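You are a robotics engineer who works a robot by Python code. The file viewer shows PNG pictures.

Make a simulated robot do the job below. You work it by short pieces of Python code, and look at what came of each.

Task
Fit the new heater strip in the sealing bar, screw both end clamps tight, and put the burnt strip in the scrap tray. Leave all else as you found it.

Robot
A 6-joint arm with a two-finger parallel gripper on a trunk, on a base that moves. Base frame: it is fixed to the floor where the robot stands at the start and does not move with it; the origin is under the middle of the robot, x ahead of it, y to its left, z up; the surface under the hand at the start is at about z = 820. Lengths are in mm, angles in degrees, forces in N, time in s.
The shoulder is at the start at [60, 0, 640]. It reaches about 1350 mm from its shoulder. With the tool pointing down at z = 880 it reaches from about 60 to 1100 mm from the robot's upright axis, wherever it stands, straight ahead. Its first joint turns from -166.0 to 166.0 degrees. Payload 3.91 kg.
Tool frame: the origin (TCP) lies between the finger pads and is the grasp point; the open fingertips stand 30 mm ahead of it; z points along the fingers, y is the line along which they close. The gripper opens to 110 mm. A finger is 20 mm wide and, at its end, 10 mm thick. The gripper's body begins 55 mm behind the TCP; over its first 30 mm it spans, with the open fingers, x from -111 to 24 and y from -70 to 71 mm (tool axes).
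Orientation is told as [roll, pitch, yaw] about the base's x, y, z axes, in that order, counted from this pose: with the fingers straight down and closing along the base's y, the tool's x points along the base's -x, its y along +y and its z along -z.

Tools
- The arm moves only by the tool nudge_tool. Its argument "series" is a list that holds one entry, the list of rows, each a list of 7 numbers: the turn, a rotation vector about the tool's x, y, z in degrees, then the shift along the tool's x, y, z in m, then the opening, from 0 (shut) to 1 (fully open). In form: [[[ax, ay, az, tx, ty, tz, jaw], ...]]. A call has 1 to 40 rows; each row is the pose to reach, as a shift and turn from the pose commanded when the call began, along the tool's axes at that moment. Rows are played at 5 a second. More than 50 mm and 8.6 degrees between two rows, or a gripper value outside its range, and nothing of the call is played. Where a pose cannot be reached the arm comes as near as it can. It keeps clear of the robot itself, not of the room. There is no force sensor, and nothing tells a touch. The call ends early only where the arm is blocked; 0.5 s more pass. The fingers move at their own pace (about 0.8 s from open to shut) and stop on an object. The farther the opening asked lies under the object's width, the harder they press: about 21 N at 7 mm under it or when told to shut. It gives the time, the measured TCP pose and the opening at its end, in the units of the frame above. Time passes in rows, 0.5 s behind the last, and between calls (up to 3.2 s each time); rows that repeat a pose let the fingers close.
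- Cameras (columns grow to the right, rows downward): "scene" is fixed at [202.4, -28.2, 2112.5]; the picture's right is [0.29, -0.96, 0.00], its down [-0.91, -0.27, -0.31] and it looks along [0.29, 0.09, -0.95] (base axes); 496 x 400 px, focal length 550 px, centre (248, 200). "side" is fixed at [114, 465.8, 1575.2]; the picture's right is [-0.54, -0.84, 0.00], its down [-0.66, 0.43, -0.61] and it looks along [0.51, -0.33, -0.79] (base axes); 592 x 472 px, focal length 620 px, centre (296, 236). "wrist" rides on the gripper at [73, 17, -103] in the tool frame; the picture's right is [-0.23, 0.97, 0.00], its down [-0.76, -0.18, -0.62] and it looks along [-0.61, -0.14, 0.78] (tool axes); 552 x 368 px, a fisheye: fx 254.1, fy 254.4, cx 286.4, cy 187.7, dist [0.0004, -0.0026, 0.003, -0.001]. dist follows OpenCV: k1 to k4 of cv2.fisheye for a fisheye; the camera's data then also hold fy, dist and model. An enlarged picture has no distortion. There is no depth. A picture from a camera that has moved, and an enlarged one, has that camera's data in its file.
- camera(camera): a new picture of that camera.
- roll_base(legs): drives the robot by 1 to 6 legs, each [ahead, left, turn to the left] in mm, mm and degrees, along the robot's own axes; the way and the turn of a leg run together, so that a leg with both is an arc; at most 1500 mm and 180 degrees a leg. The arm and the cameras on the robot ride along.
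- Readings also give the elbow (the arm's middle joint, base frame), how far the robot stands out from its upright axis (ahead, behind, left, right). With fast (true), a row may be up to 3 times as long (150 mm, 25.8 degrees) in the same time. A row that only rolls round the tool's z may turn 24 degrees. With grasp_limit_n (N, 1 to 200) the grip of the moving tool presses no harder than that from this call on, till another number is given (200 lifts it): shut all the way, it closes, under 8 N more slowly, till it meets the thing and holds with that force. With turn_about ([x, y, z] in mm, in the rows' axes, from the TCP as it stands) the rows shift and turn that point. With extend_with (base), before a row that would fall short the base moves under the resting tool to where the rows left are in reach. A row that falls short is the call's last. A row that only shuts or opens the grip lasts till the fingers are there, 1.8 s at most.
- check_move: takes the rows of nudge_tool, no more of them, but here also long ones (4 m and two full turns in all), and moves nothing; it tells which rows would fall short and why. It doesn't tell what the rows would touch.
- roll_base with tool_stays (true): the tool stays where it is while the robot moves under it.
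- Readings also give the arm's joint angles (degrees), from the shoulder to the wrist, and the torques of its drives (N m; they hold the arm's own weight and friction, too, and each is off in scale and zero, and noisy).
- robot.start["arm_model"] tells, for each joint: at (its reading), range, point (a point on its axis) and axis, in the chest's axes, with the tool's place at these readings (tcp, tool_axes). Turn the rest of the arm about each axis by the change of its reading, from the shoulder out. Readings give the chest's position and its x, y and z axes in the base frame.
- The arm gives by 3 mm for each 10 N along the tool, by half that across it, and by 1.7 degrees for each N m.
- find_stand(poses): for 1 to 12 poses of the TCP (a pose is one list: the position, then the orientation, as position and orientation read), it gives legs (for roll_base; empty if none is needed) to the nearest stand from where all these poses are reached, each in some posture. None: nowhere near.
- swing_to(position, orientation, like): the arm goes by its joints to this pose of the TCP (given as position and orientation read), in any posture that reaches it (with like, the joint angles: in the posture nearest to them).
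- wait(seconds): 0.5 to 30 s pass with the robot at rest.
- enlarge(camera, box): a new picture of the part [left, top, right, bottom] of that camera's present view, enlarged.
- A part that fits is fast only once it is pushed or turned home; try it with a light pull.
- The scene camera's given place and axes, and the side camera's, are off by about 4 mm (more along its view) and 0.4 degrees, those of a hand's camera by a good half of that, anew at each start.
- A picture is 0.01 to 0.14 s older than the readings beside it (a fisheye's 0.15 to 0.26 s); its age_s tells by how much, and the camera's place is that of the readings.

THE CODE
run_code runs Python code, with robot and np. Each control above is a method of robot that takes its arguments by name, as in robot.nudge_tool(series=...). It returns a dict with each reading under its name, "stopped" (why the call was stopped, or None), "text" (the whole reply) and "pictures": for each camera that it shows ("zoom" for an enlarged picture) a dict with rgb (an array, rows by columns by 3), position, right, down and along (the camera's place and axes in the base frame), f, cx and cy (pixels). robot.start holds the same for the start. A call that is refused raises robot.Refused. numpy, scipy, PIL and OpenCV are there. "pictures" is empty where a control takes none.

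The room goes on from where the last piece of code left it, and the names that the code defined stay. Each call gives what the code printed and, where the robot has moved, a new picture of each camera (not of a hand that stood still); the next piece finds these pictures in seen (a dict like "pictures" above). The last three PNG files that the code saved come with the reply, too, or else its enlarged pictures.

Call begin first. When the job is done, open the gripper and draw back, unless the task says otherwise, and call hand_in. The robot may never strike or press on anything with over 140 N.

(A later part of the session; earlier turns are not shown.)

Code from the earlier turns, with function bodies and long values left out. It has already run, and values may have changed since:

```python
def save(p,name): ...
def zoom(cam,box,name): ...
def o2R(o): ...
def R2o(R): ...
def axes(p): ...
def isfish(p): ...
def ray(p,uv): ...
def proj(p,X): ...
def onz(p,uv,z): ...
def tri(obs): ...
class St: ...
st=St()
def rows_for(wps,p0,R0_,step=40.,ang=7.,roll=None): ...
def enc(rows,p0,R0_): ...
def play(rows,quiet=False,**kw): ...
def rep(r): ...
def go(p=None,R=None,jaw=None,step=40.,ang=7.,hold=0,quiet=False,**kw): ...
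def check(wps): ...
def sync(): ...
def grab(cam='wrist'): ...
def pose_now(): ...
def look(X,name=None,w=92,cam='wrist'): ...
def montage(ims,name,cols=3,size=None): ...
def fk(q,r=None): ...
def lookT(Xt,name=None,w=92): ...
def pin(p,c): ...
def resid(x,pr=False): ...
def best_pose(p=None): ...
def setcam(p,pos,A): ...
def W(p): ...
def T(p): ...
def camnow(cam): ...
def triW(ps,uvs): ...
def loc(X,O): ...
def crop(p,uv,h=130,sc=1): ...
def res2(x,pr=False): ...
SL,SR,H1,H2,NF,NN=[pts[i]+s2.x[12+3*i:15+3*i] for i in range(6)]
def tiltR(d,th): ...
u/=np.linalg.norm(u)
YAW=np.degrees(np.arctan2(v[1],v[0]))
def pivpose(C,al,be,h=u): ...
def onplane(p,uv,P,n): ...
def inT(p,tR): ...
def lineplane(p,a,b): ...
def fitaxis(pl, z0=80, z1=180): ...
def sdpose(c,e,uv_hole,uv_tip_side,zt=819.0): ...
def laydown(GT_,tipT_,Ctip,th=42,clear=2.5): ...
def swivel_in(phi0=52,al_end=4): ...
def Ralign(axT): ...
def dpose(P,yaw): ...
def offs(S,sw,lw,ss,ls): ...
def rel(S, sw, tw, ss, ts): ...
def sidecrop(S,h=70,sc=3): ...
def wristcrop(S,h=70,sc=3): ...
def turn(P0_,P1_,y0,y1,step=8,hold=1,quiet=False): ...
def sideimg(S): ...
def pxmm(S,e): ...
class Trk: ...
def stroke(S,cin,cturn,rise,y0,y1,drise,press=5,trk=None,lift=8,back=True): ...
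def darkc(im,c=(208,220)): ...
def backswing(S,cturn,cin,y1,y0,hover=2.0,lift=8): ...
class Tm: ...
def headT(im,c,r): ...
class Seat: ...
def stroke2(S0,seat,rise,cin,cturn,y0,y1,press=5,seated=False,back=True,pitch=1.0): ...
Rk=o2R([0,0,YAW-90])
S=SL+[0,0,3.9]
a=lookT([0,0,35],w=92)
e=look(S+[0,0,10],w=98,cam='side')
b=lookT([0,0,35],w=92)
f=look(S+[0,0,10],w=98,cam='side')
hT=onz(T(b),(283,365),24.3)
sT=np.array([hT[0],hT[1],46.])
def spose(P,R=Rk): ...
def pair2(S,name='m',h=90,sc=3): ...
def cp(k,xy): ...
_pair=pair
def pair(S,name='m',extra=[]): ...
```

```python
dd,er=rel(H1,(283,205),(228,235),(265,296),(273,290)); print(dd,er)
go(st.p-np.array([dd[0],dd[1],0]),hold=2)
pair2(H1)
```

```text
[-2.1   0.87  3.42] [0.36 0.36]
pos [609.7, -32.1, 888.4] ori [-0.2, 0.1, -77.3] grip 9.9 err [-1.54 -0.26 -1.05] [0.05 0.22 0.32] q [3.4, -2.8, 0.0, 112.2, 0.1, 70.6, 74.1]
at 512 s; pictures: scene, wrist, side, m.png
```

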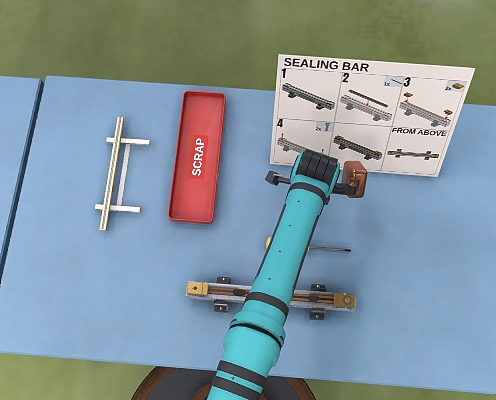

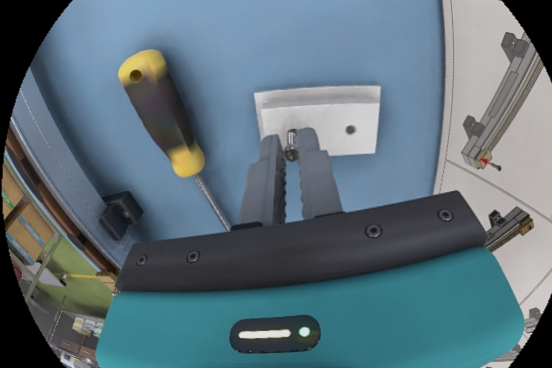

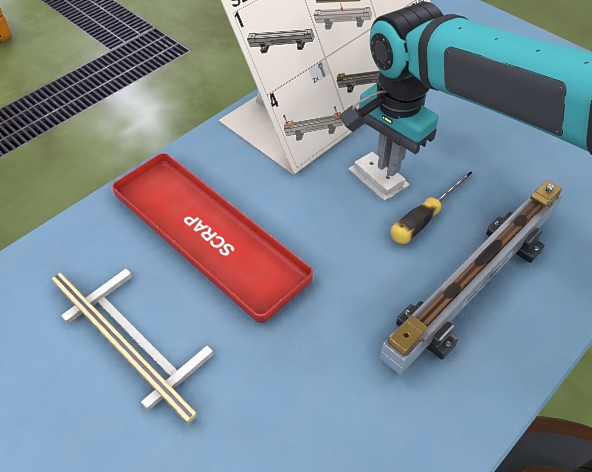

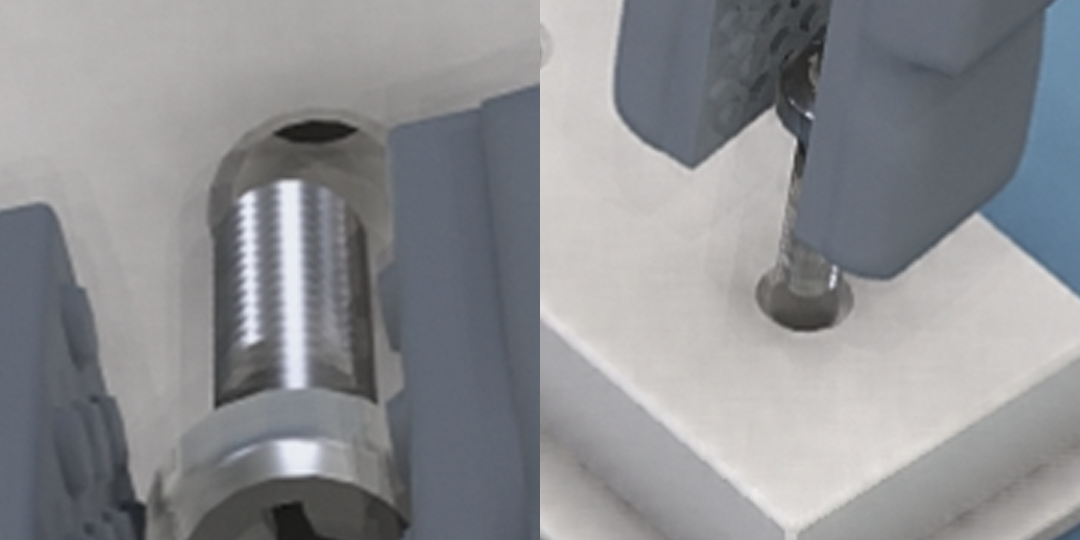

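```python
dd,er=rel(H1,(313,203),(291,247),(265,296),(268,273)); print(dd,er)
go(st.p-np.array([dd[0],dd[1],0]),hold=1)
r=go(st.p-[0,0,9],step=1.5,hold=2); print(r['joint torques'])
pair2(H1,'n')
r=go(st.p-[0,0,7],step=1.5,hold=2); print(r['joint torques'])
pair2(H1)
```

```text
[-0.85  0.66  4.32] [0.28 0.28]
pos [610.9, -33.5, 889.4] ori [-0.2, 0.1, -77.3] grip 9.9 err [-1.18 -1.   -0.05] [0.05 0.22 0.32] q [3.5, -2.7, 0.0, 112.1, 0.1, 70.6, 73.9]
pos [611.3, -31.7, 880.4] ori [-0.2, 0.1, -77.3] grip 9.9 err [-0.78  0.8  -0.05] [0.05 0.22 0.32] q [3.4, -2.5, 0.0, 112.9, 0.1, 69.6, 74.0]
[-3.24, -24.82, 0.39, -23.55, 0.18, 0.16, 0.25]
pos [611.1, -31.9, 873.6] ori [-0.2, 0.1, -77.3] grip 9.9 err [-0.98  0.6   0.15] [0.05 0.22 0.32] q [3.3, -2.4, 0.0, 113.4, 0.1, 69.0, 74.1]
[-3.22, -25.3, 1.09, -23.5, 0.28, 0.15, 0.15]
at 516 s; pictures: scene, wrist, side, n.png, m.png
```

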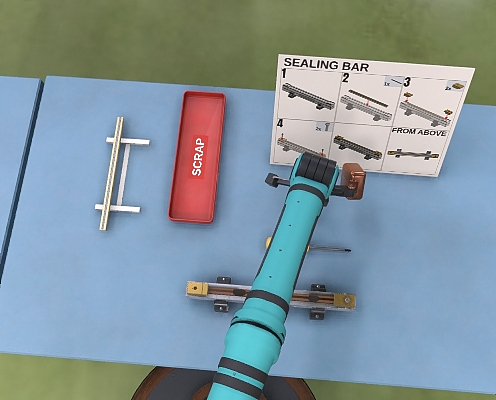

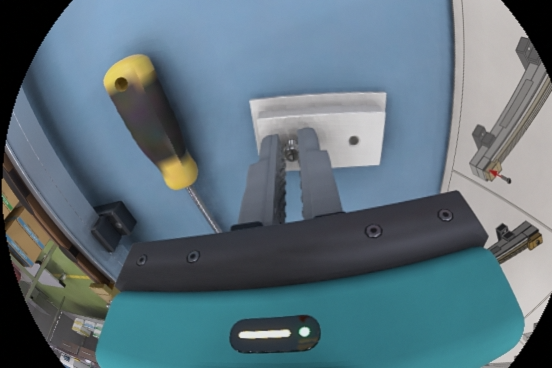

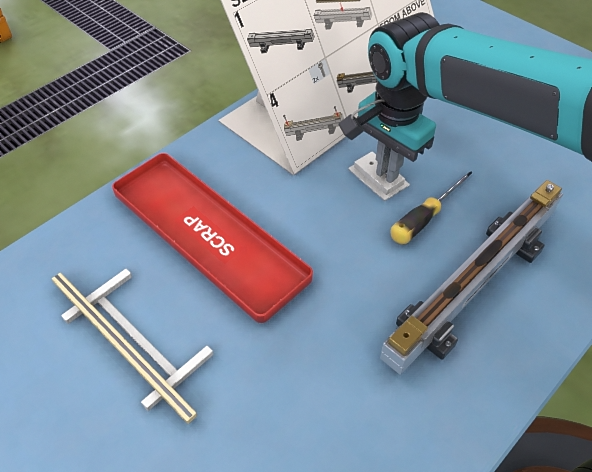

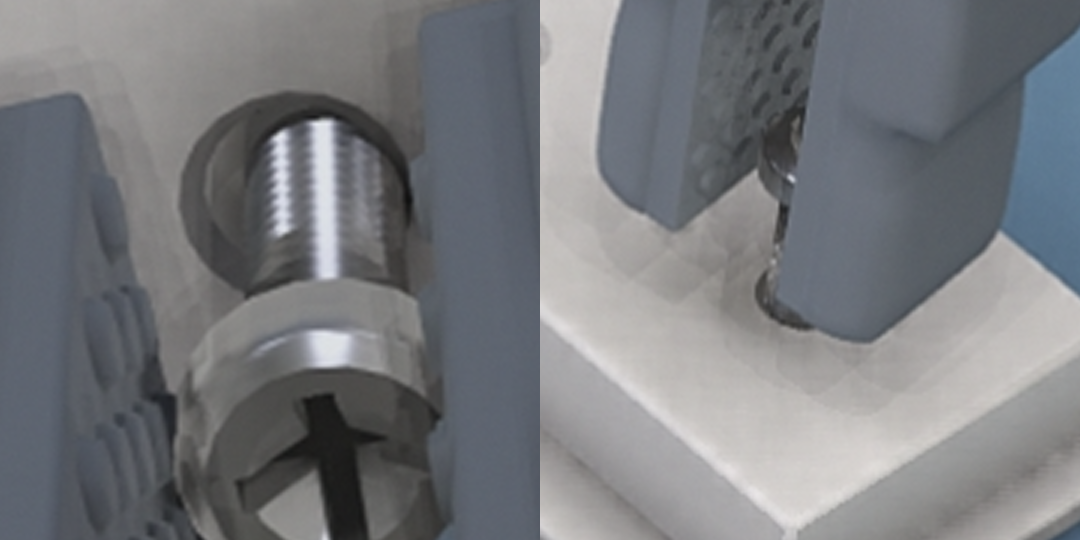

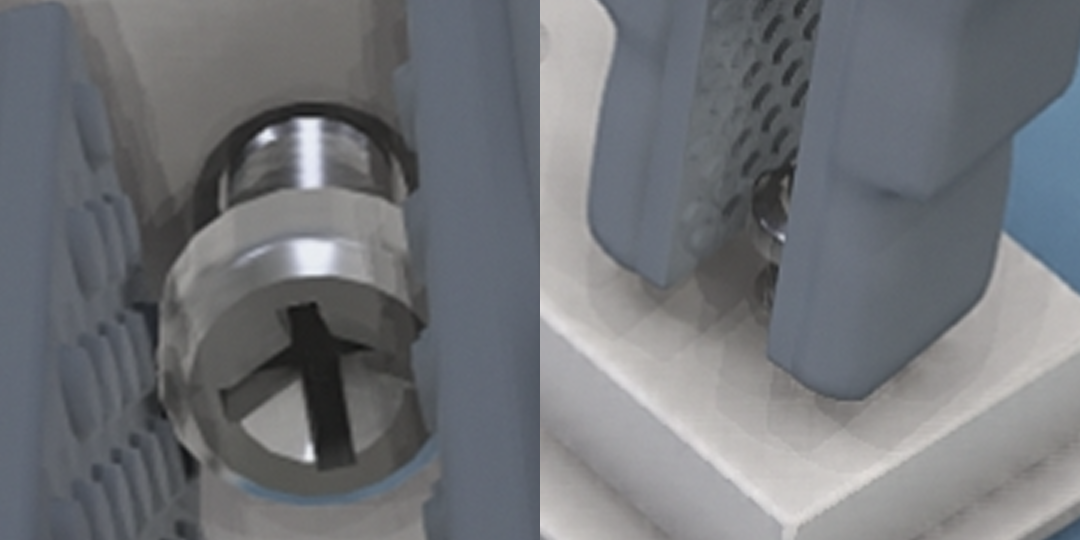

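```python
go(st.p-[0,0,2],step=1,hold=1); putH1=st.p.copy()
go(jaw=0.2,hold=3,quiet=True)
go(st.p+[0,0,20],step=6,hold=1,quiet=True)
a=look(H1+[0,0,5],w=92); e=look(H1+[0,0,5],w=98,cam='side'); parkL=(a,e)
go(st.p+[0,0,90],quiet=True)
go([SR[0]+1,SR[1],975],Rk,quiet=True); go([SR[0]+1.5,SR[1]+1,938],Rk,step=10,hold=2)
S=SR+[0,0,4]
b=look(S,w=92); montage([a,e,b],'m',cols=3)
```

```text
pos [610.1, -32.4, 872.5] ori [-0.2, 0.1, -77.3] grip 9.9 err [-1.98  0.1   1.05] [0.05 0.22 0.32] q [3.3, -2.4, 0.0, 113.5, 0.1, 68.9, 74.0]
pos [421.2, -174.2, 939.7] ori [-0.2, 0.2, -77.3] grip 21.8 err [-2.4   2.02  1.7 ] [0.15 0.24 0.32] q [25.9, -18.5, 0.0, 120.7, 0.0, 77.9, 51.5]
at 523 s; pictures: scene, wrist, side, m.png
```

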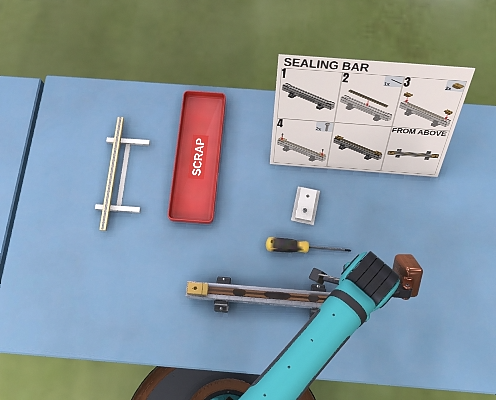

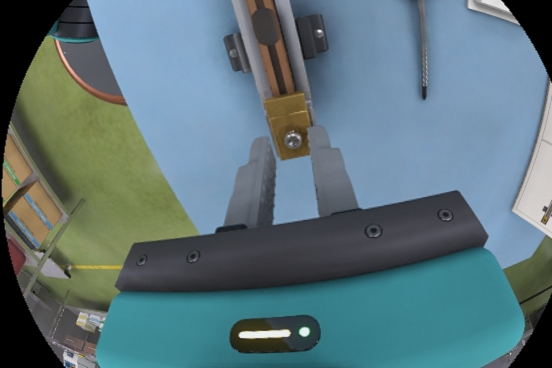

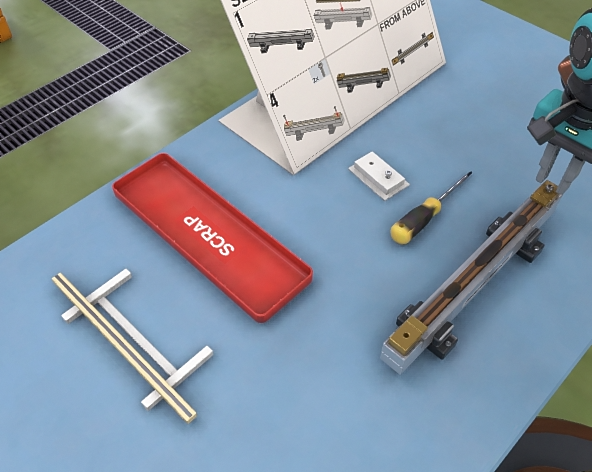

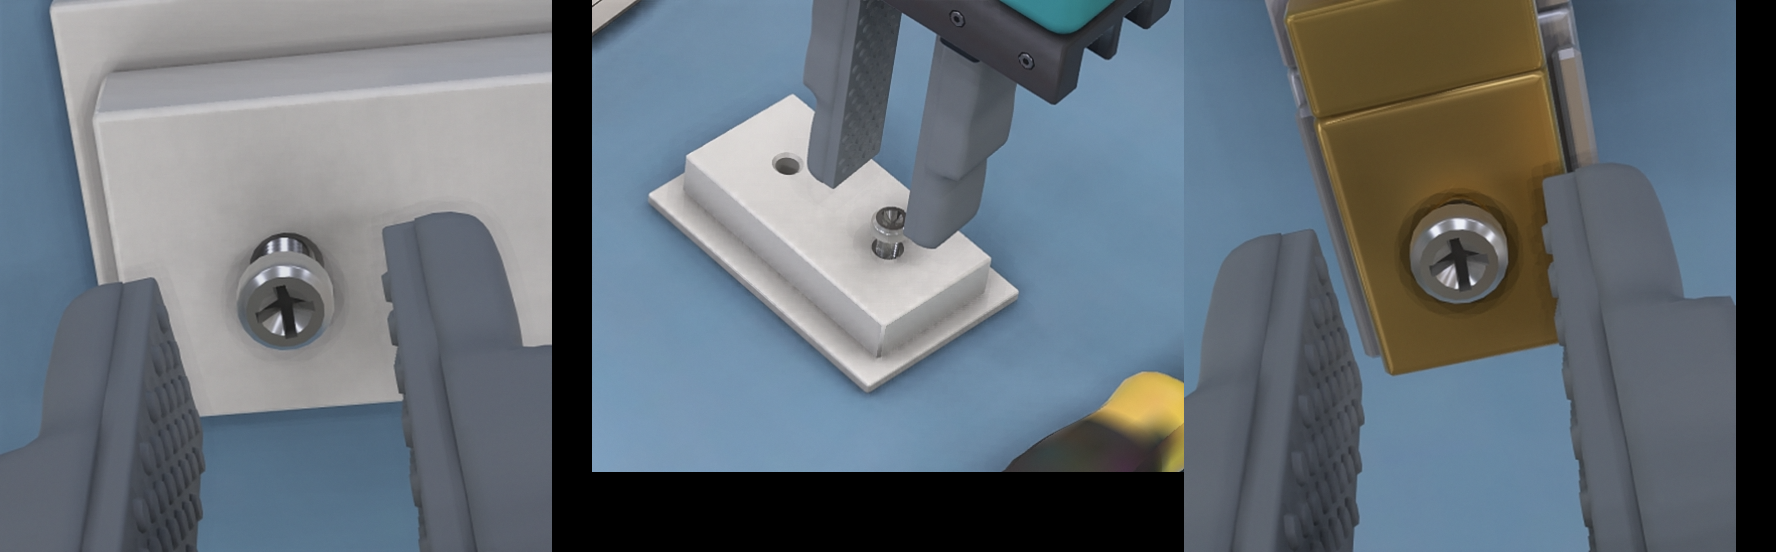

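```python
t,R=best_pose(b); sT_=onz(T(b),(276,262),t[2]-902.6); print(t,sT_)
tgt=st.p+Rk@np.array([sT_[0]+0.5,sT_[1],0]); tgt[2]=st.p[2]-(t[2]-926.3)
go(tgt,Rk,jaw=0.17,step=4,hold=2)
a=look(S,w=92); print(proj(T(a),[0,0,24]))
go(jaw=0.0,hold=4); pickR=st.p.copy()
b=look(S,w=92)
go(st.p+[0,0,6],step=1.5,hold=1,quiet=True); go(st.p+[0,0,22],step=3,hold=1)
c=lookT([0,0,35],w=92); f=look(S+[0,0,10],w=98,cam='side')
montage([a,b,c,f],'m',cols=2)
```

```text
[ 421.25 -174.89  940.09] [-1.22  1.18 37.49]
pos [423.0, -176.6, 925.6] ori [-0.3, 0.2, -77.3] grip 19.2 err [-1.9   0.06  1.39] [0.13 0.34 0.32] q [25.9, -18.0, 0.0, 121.9, 0.0, 76.3, 51.5]
[283.54 269.78]
pos [422.5, -176.4, 925.6] ori [-0.4, 0.2, -77.4] grip 9.7 err [-2.4   0.26  1.39] [0.11 0.43 0.22] q [25.9, -18.0, 0.0, 121.9, -0.1, 76.4, 51.6]
pos [423.1, -177.0, 951.1] ori [-0.2, 0.1, -77.4] grip 9.7 err [-1.8  -0.34 -1.11] [0.05 0.22 0.22] q [25.9, -18.3, 0.0, 119.4, 0.0, 79.1, 51.5]
at 529 s; pictures: scene, wrist, side, m.png
```

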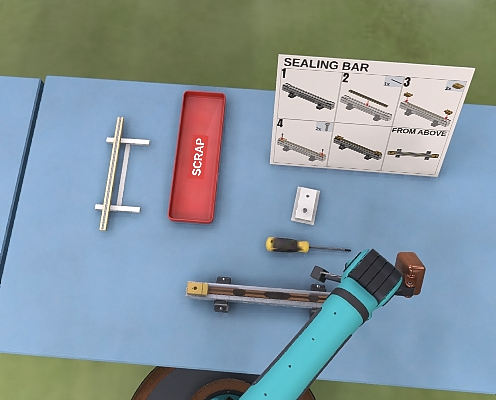

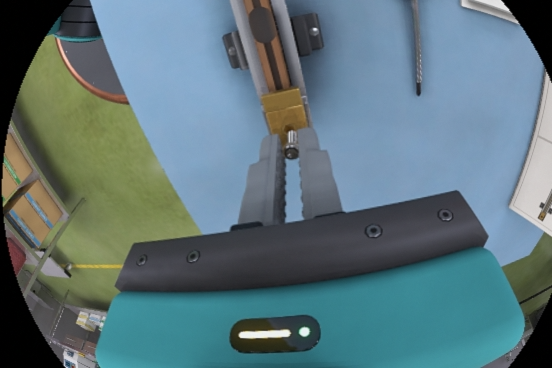

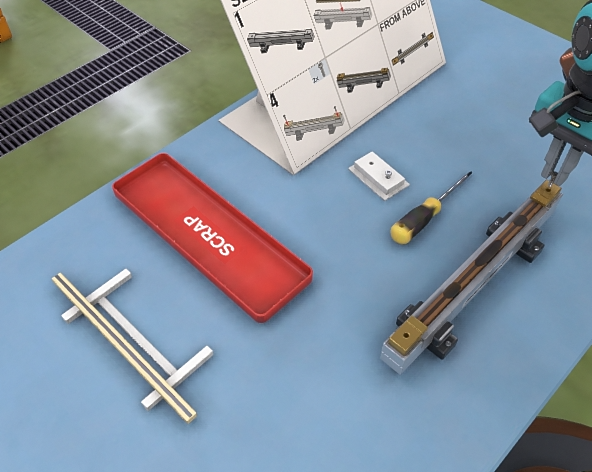

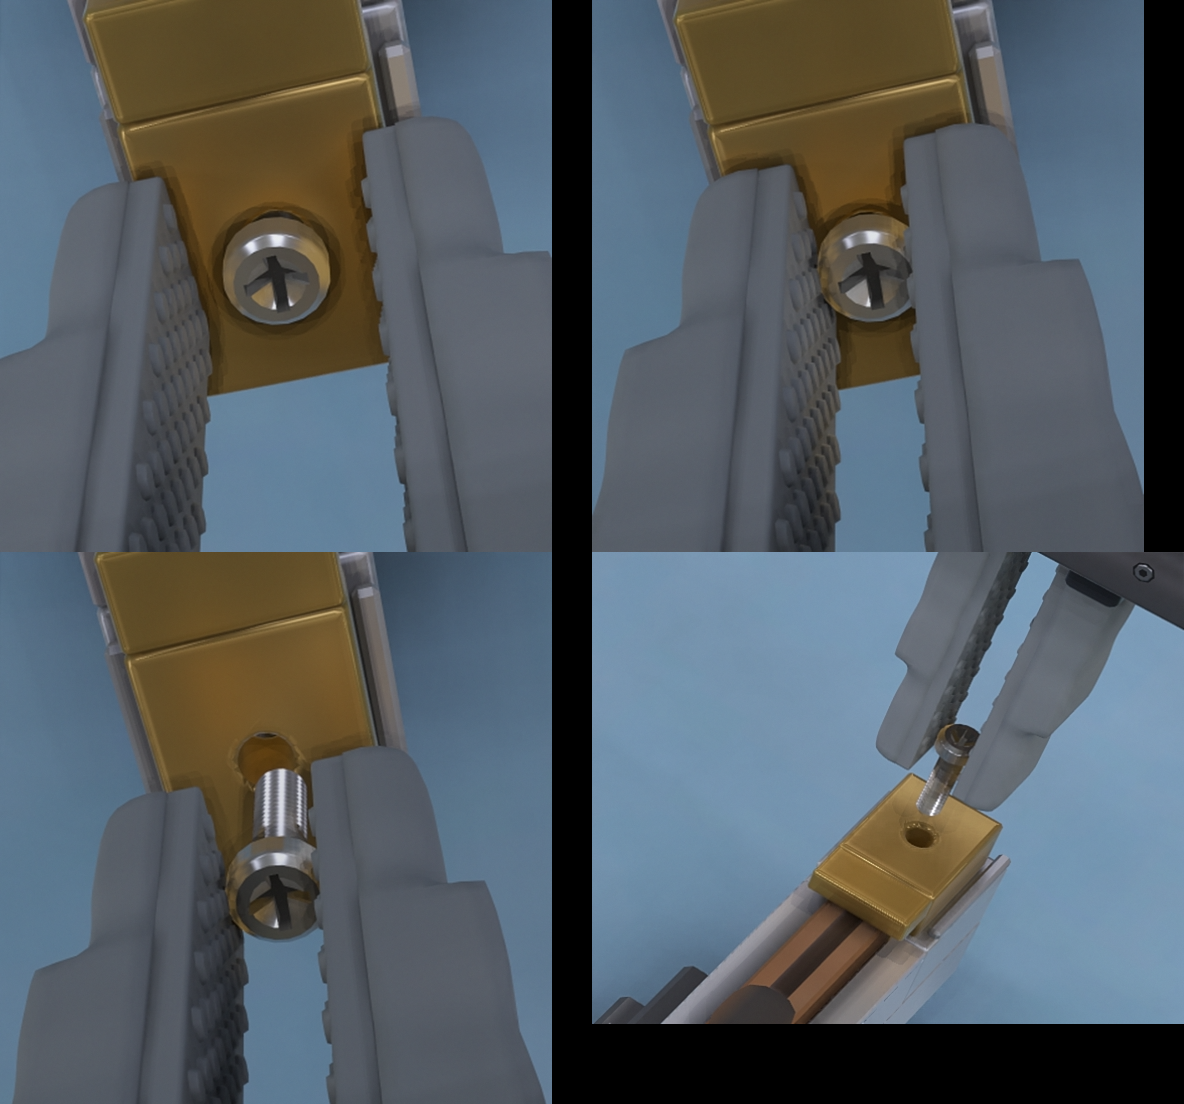

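```python
hT2=onz(T(c),(279,350),24.3); print(hT2)
base=putH1+[0,0,18]+(H2-H1)-Rk@np.array([hT2[0]-hT[0],hT2[1]-hT[1],0]); print(base)
go(st.p+[0,0,30],quiet=True)
go(base+[0,0,90],quiet=True); go(base+[0,0,20],step=20,quiet=True); go(base,step=6,hold=2)
pair2(H2)
```

```text
[-1.79 -0.2  24.3 ]
[652.21 -31.16 889.97]
pos [650.1, -32.0, 890.3] ori [-0.2, 0.1, -77.4] grip 9.7 err [-2.11 -0.84  0.33] [0.05 0.22 0.22] q [3.2, 0.9, 0.0, 108.0, 0.1, 71.2, 74.2]
at 534 s; pictures: scene, wrist, side, m.png
```

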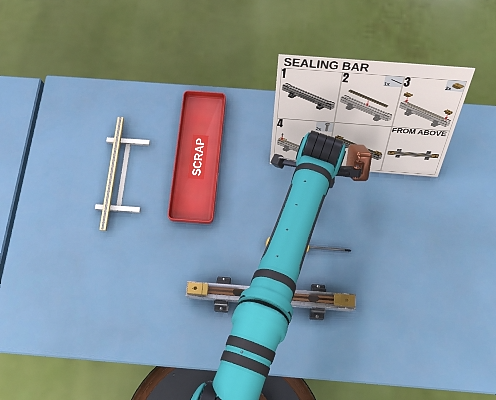

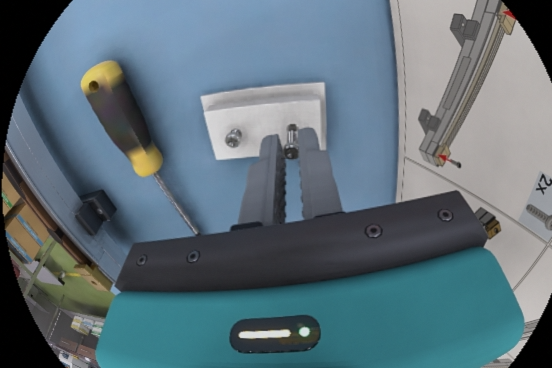

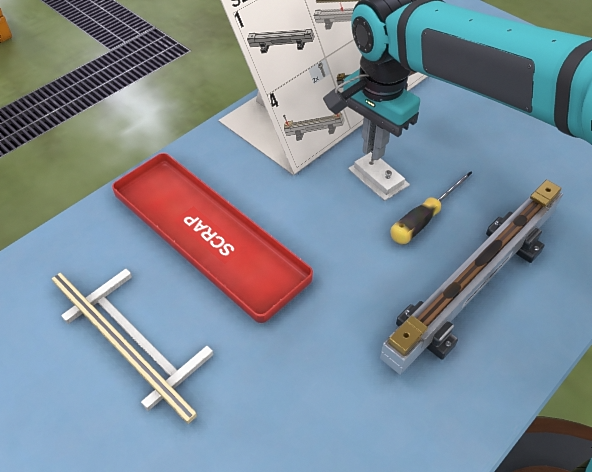

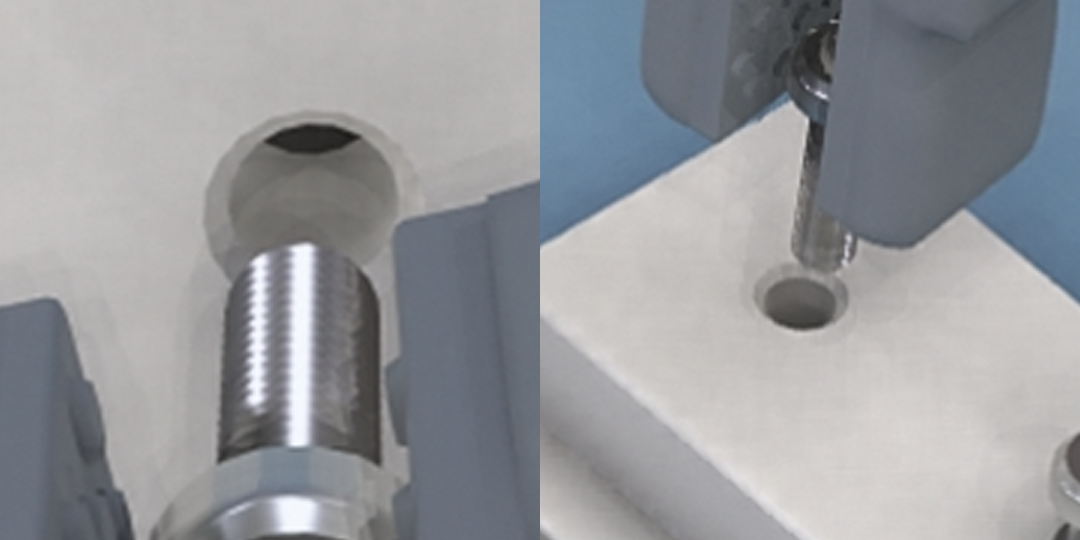

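```python
dd,er=rel(H2,(313,212),(302,310),(262,297),(283,251)); print(dd,er)
go(st.p-np.array([dd[0],dd[1],dd[2]-2.5]),hold=2)
pair2(H2)
```

```text
[-0.5  -1.34  5.59] [0. 0.]
pos [651.3, -30.2, 887.9] ori [-0.2, 0.1, -77.4] grip 9.7 err [-1.41 -0.38  1.02] [0.05 0.22 0.22] q [3.0, 1.1, 0.0, 108.2, 0.1, 70.9, 74.4]
at 535 s; pictures: scene, wrist, side, m.png
```

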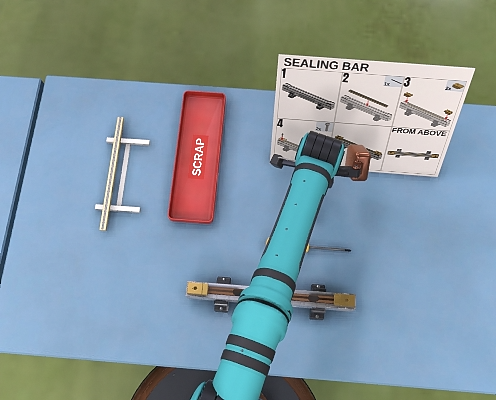

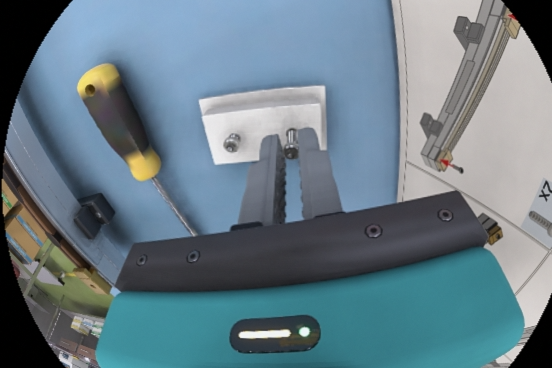

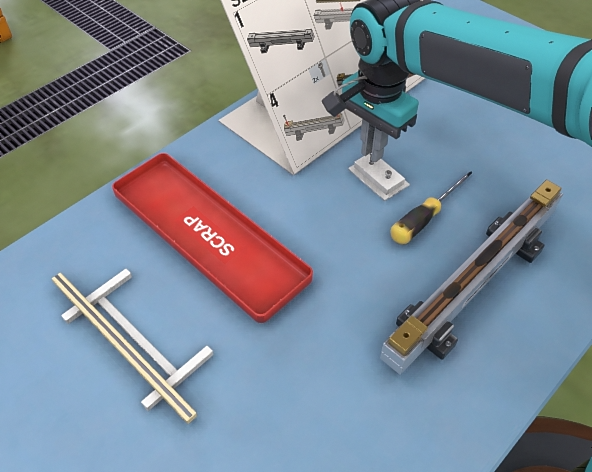

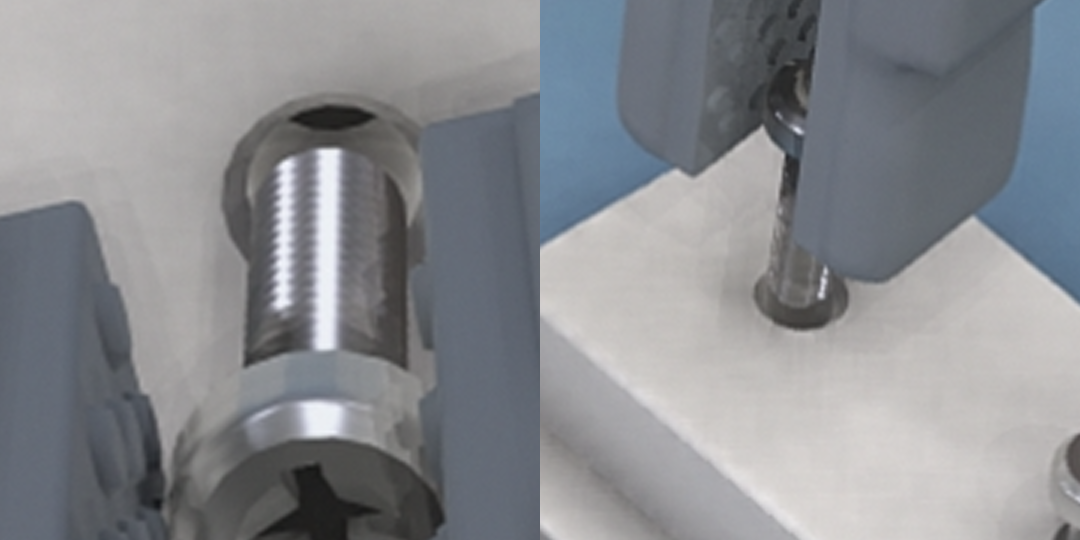

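```python
r=go(st.p-[0,0,8],step=1.5,hold=1); print(r['joint torques'])
r=go(st.p-[0,0,6.5],step=1.5,hold=2); print(r['joint torques']); putH2=st.p.copy()
go(jaw=0.18,hold=3,quiet=True)
go(st.p+[0,0,25],step=6,hold=1,quiet=True)
e=look(H2+[-20,0,5],w=98,cam='side')
go(st.p+[0,0,90],quiet=True)
cL=SL-2.5*u+[2.0,0,0]
go([cL[0],cL[1],985],Rk,jaw=0.36,quiet=True); go([cL[0],cL[1],935],Rk,step=10,hold=2)
b=look(SL,w=120); montage([e,b],'m',cols=2)
```

```text
pos [650.8, -31.0, 879.4] ori [-0.2, 0.1, -77.4] grip 9.7 err [-1.91 -1.18  0.52] [0.05 0.22 0.22] q [3.0, 1.3, 0.0, 108.8, 0.1, 70.1, 74.4]
[-2.8, -28.79, 0.98, -23.86, 0.21, 0.14, 0.2]
pos [653.3, -29.9, 871.1] ori [-0.4, 0.2, -77.4] grip 9.7 err [ 0.59 -0.08 -1.28] [0.11 0.43 0.22] q [3.0, 1.6, 0.0, 109.2, 0.1, 69.4, 74.4]
[-3.05, -28.25, 1.12, -23.81, 0.18, 0.03, 0.25]
pos [351.0, 148.2, 935.1] ori [0.0, 0.3, -77.5] grip 40.0 err [-1.67  0.04  0.1 ] [0.29 0.06 0.12] q [-26.9, -26.4, 0.0, 126.4, 0.3, 79.9, 104.3]
at 546 s; pictures: scene, wrist, side, m.png
```

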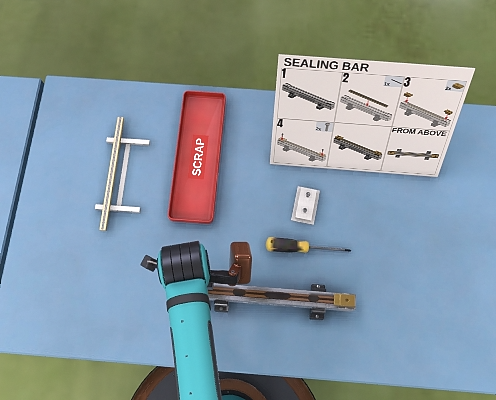

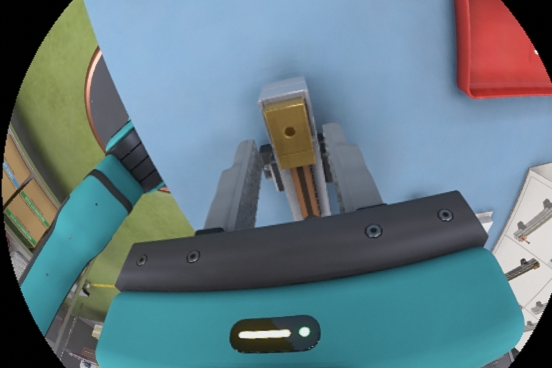

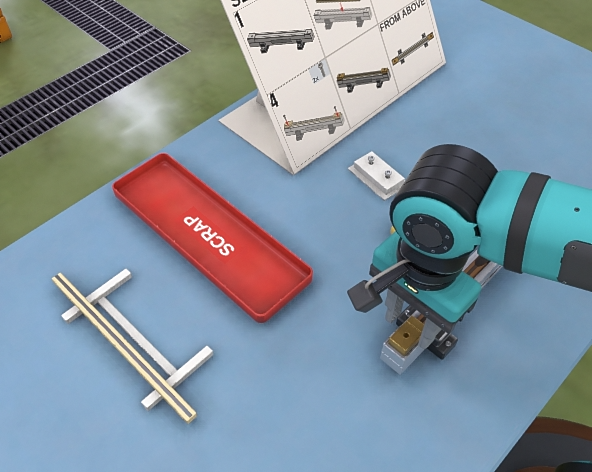

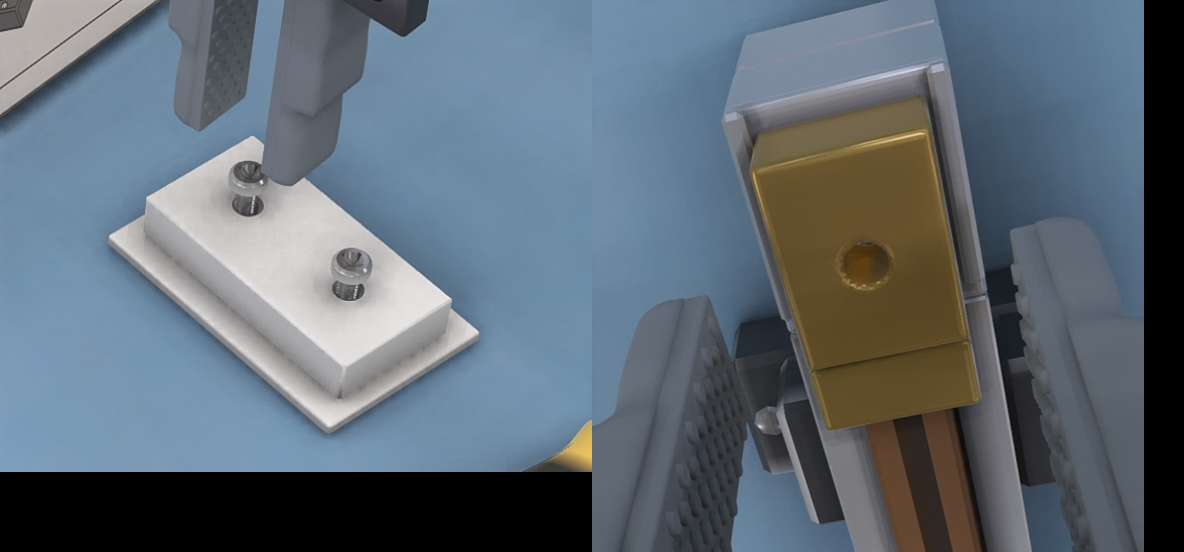

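```python
t,R=best_pose(b); hT_=onz(T(b),(272,266),t[2]-894.5); print(t,hT_)
tgt=st.p+Rk@np.array([hT_[0]-2.0,hT_[1],0]); tgt[2]=st.p[2]-(t[2]-916.0)
go(tgt,Rk,step=5,hold=1)
go(jaw=0.0,hold=4); pickCL=st.p.copy()
refCL=look(SL,w=120)
go(st.p+[0,0,12],step=2,hold=1,quiet=True); go(st.p+[0,0,25],step=8,hold=1)
c=lookT([0,0,45],w=120); f=look(SL+[0,0,0],w=98,cam='side')
montage([refCL,c,f],'m',cols=3)
```

```text
[350.1  148.01 935.23] [ 3.97 -0.12 40.73]
pos [350.0, 151.7, 917.1] ori [0.0, 0.3, -77.5] grip 40.0 err [-2.13  1.64  1.33] [0.29 0.06 0.12] q [-27.3, -26.1, 0.0, 128.3, 0.2, 77.7, 104.7]
pos [349.9, 151.4, 916.9] ori [0.0, 0.3, -77.5] grip 25.8 err [-2.23  1.34  1.13] [0.29 0.06 0.12] q [-27.3, -26.1, 0.0, 128.3, 0.3, 77.7, 104.7]
pos [350.2, 150.7, 953.3] ori [-0.1, 0.3, -77.5] grip 25.8 err [-1.93  0.64  0.53] [0.27 0.16 0.12] q [-27.4, -26.4, 0.0, 124.6, 0.3, 81.7, 104.8]
at 552 s; pictures: scene, wrist, side, m.png
```

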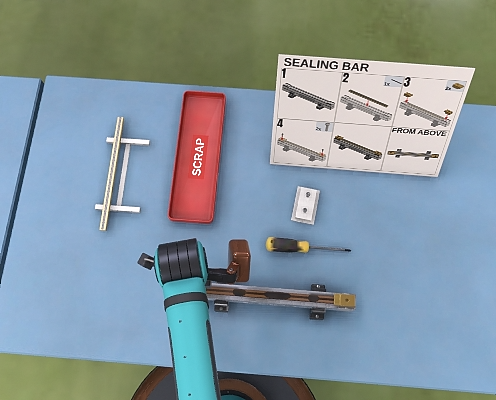

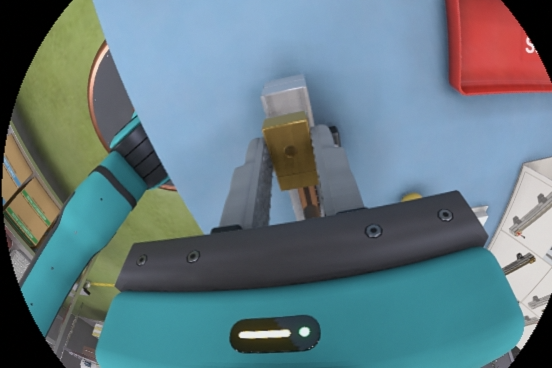

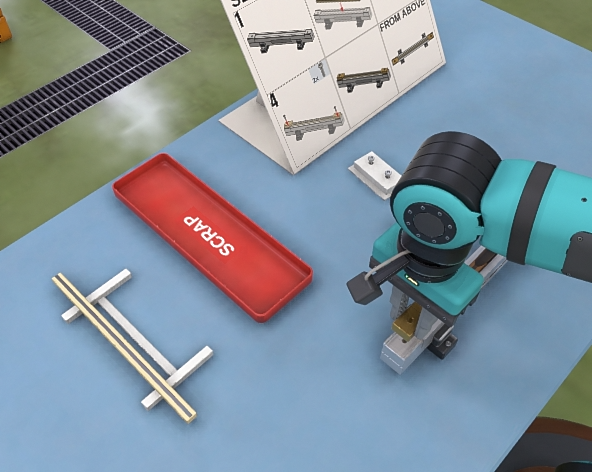

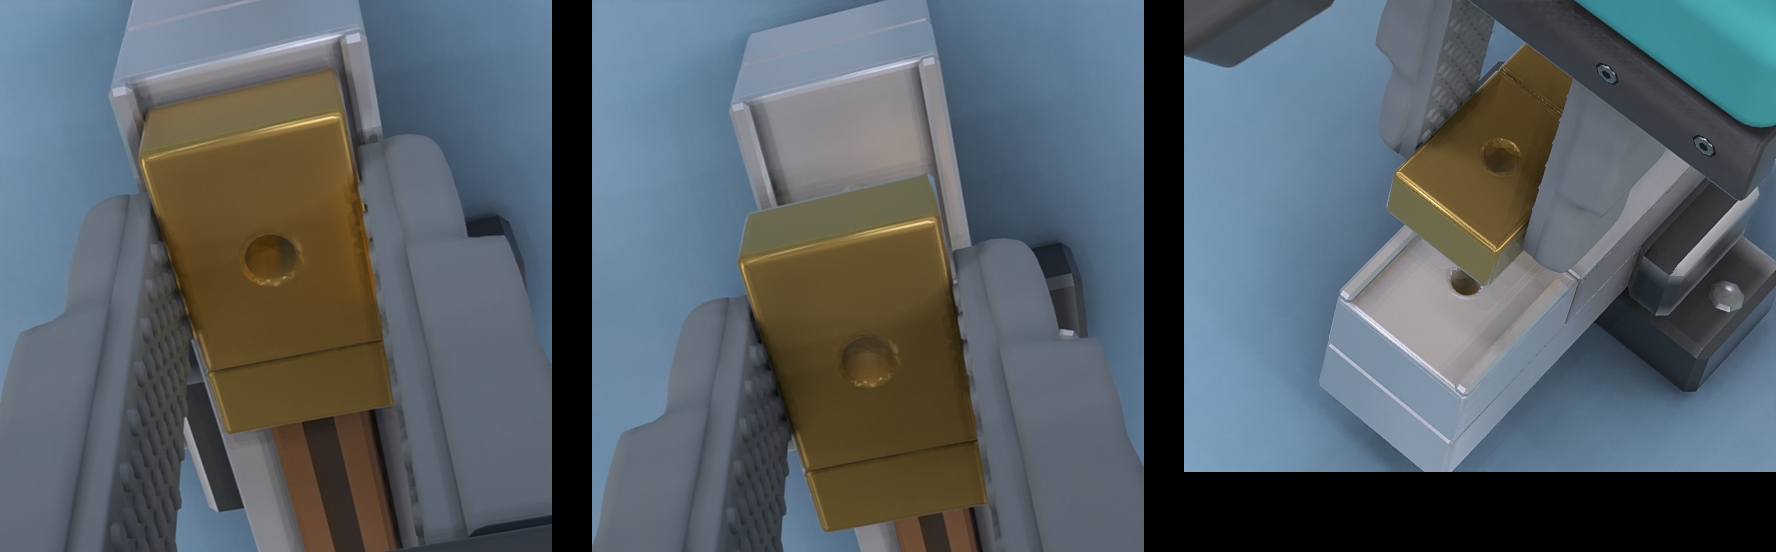

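```python
parkCL=np.array([432,215,pickCL[2]-60.7])
go(parkCL+[0,0,110],quiet=True); go(parkCL+[0,0,12],step=20,quiet=True)
r=go(parkCL+[0,0,2],step=4,hold=1); print(r['joint torques'])
r=go(parkCL,step=1,hold=1); print(r['joint torques'])
a=lookT([0,0,30],w=120)
go(jaw=0.36,hold=3,quiet=True); a2=lookT([0,0,30],w=120)
go(st.p+[0,0,30],step=8,quiet=True); go(st.p+[0,0,100],quiet=True)
cR=SR+2.0*u+[2.0,-0.5,0]
go([cR[0],cR[1],985],Rk,quiet=True); go([cR[0],cR[1],935],Rk,step=10,hold=2)
b=look(SR,w=120); montage([a,a2,b],'m',cols=3)
```

```text
pos [428.8, 214.9, 856.6] ori [-0.1, 0.3, -77.5] grip 25.8 err [-3.2  -0.1  -0.47] [0.27 0.16 0.12] q [-30.2, -14.0, 0.0, 126.1, 0.3, 67.8, 107.5]
[-3.87, -13.25, 0.17, -24.26, 0.09, 0.18, 0.21]
pos [431.5, 216.0, 856.1] ori [-0.1, 0.3, -77.5] grip 25.8 err [-0.5   1.    1.03] [0.27 0.16 0.12] q [-30.2, -13.9, 0.0, 126.1, 0.3, 67.7, 107.5]
[-3.11, -10.11, 0.8, -23.27, 0.02, 0.08, 0.18]
pos [422.0, -174.2, 934.7] ori [-0.1, 0.2, -77.4] grip 40.0 err [-1.67  1.56 -0.3 ] [0.17 0.14 0.22] q [25.8, -18.3, 0.0, 121.2, 0.2, 77.3, 51.6]
at 565 s; pictures: scene, wrist, side, m.png
```

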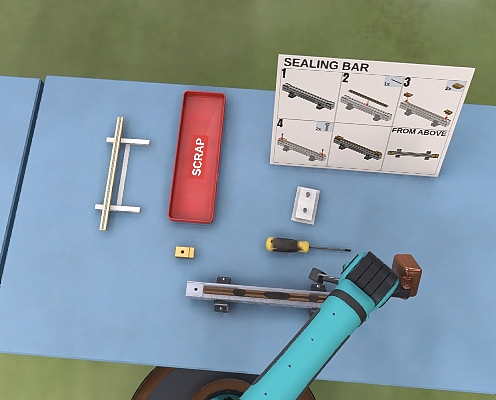

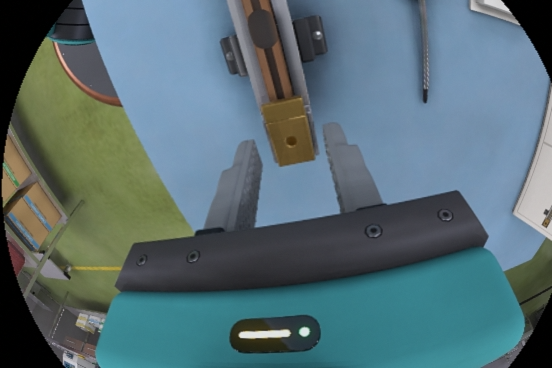

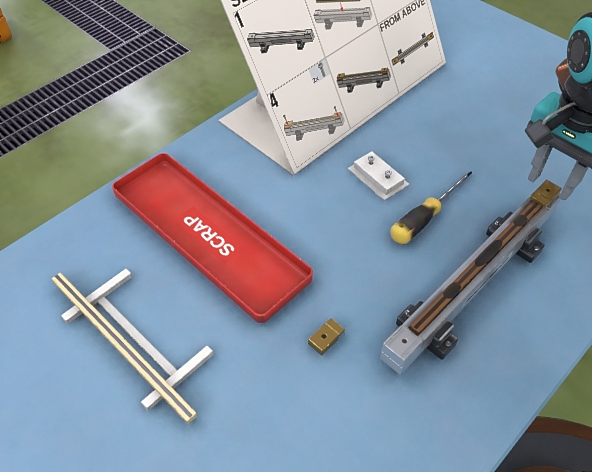

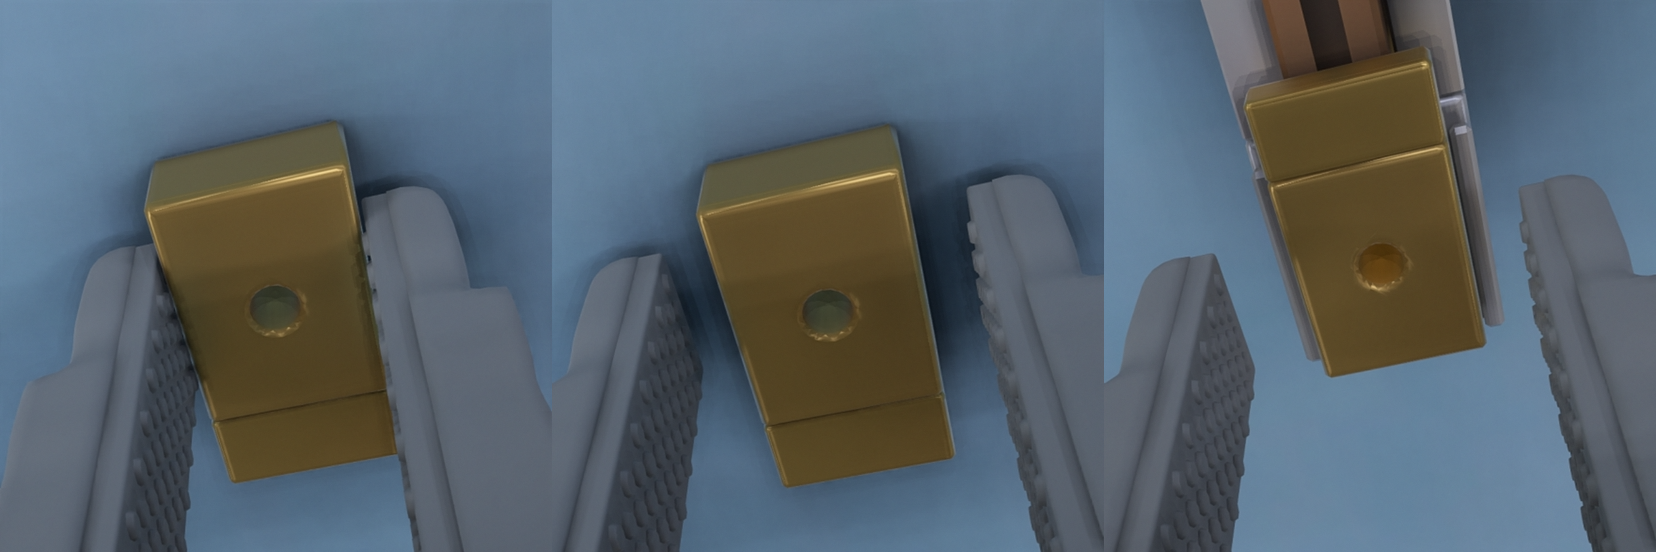

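```python
t,R=best_pose(b); hT_=onz(T(b),(278,267),t[2]-895.0); print(t,hT_)
tgt=st.p+Rk@np.array([hT_[0]+2.0,hT_[1],0]); tgt[2]=st.p[2]-(t[2]-916.5)
go(tgt,Rk,step=5,hold=1)
go(jaw=0.0,hold=4); pickCR=st.p.copy()
refCR=look(SR,w=120)
go(st.p+[0,0,12],step=2,hold=1,quiet=True); go(st.p+[0,0,40],step=8,hold=1)
c=lookT([0,0,30],w=120)
parkCR=np.array([500,-240,pickCR[2]-61.0])
go(parkCR+[0,0,110],quiet=True); go(parkCR+[0,0,12],step=20,quiet=True)
r=go(parkCR+[0,0,2],step=4,hold=1); print(r['joint torques'])
r=go(parkCR,step=1,hold=1); print(r['joint torques'])
go(jaw=0.36,hold=3,quiet=True); a2=lookT([0,0,30],w=120)
go(st.p+[0,0,30],step=8,quiet=True); go(st.p+[0,0,110],quiet=True)
e1=look(SL-20*u-[0,0,15],w=98,cam='side'); e2=look(SR+20*u-[0,0,15],w=98,cam='side'); endsOld=(e1,e2)
montage([refCR,c,a2],'m',cols=3); montage([e1,e2],'n',cols=2)
```

```text
[ 422.27 -174.21  934.59] [-2.5  -0.01 39.59]
pos [422.3, -176.1, 917.1] ori [-0.1, 0.2, -77.4] grip 40.0 err [-1.46  0.16  0.19] [0.17 0.14 0.22] q [26.1, -17.9, 0.0, 122.7, 0.2, 75.4, 51.3]
pos [422.0, -175.7, 917.0] ori [-0.1, 0.2, -77.4] grip 25.7 err [-1.76  0.56  0.09] [0.17 0.14 0.22] q [26.0, -18.0, 0.0, 122.7, 0.2, 75.5, 51.3]
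pos [422.7, -177.8, 968.5] ori [-0.1, 0.2, -77.4] grip 25.7 err [-1.06 -1.54 -0.41] [0.17 0.14 0.22] q [26.2, -18.6, 0.0, 117.7, 0.2, 81.0, 51.2]
pos [497.7, -240.1, 858.6] ori [-0.2, 0.3, -77.4] grip 25.7 err [-2.3  -0.1   0.69] [0.25 0.26 0.22] q [28.9, -6.9, 0.0, 119.6, 0.2, 67.5, 48.4]
[-2.65, -19.65, 1.3, -24.23, 0.28, 0.14, 0.23]
pos [498.4, -239.2, 857.2] ori [-0.1, 0.3, -77.4] grip 25.7 err [-1.6   0.8   1.29] [0.27 0.16 0.22] q [28.8, -6.8, 0.0, 119.7, 0.2, 67.3, 48.6]
[-3.7, -18.83, 0.5, -23.46, 0.42, 0.15, 0.34]
at 579 s; pictures: scene, wrist, side, m.png, n.png
```

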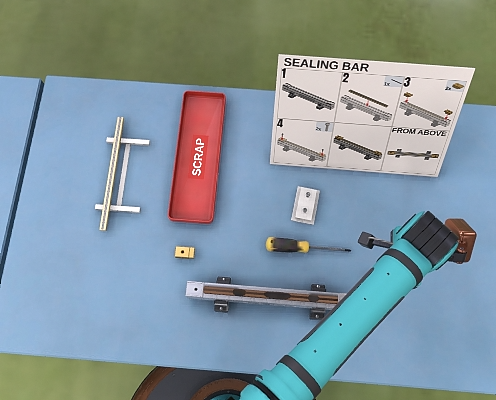

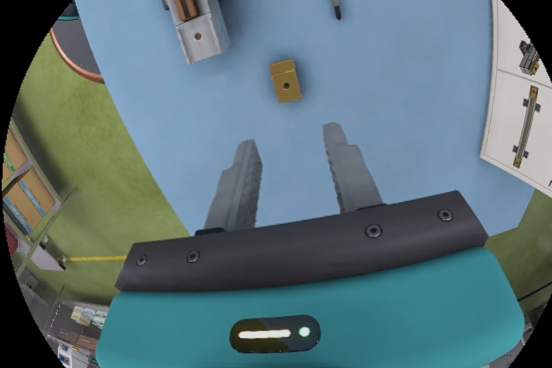

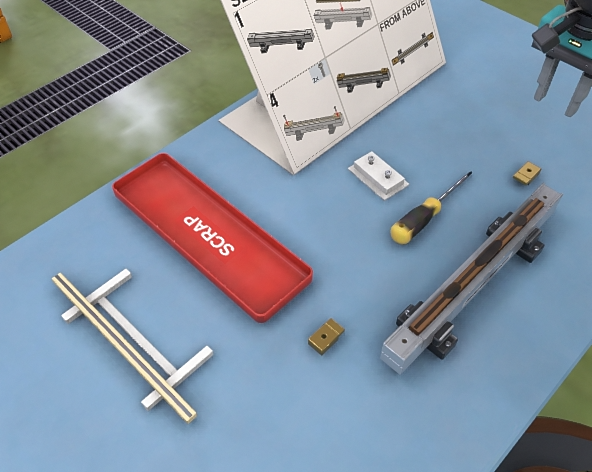

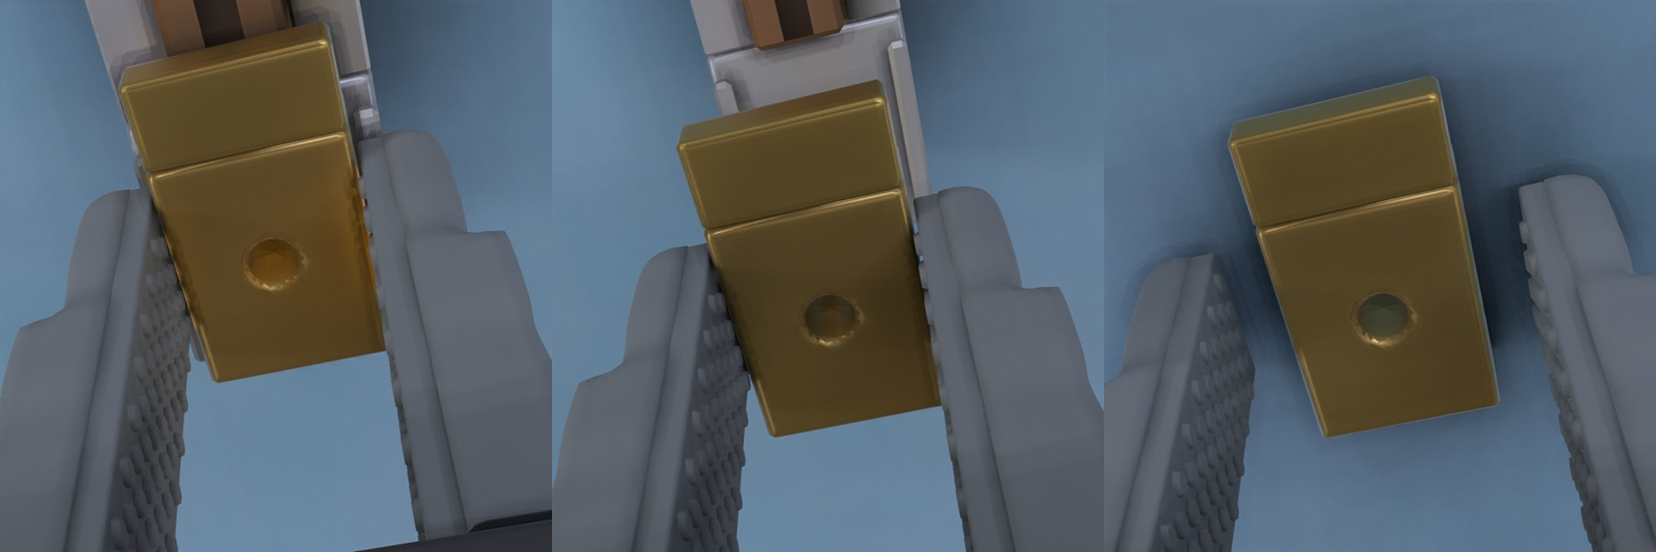

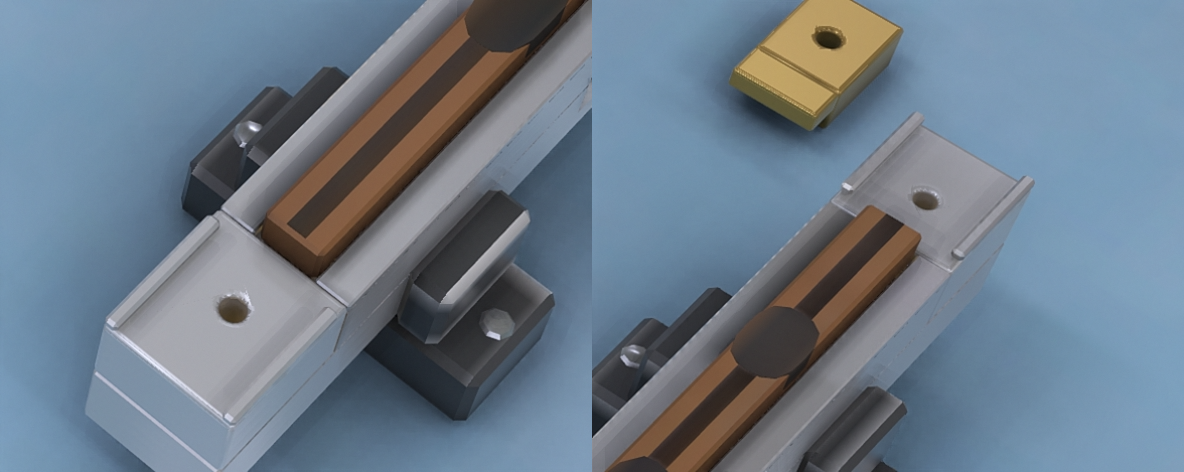

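```python
M=(SL+SR)/2; M[2]=885
vs=[]
go([SR[0],SR[1]+20,960],Rk,quiet=True)
go([SR[0]+0,SR[1]+20,950],[0,0,YAW],hold=1,quiet=True); vs.append(look(SR+18*u-[0,0,15],w=92))
go([SL[0]+10,SL[1]-20,950],[0,0,YAW],hold=1,quiet=True); vs.append(look(SL-18*u-[0,0,15],w=92))
go([SL[0]+5,SL[1]-20,950],Rk,hold=1,quiet=True); vs.append(look(SL-18*u-[0,0,15],w=92))
montage(vs,'m')
```

```text
at 589 s; pictures: scene, wrist, side, m.png
```

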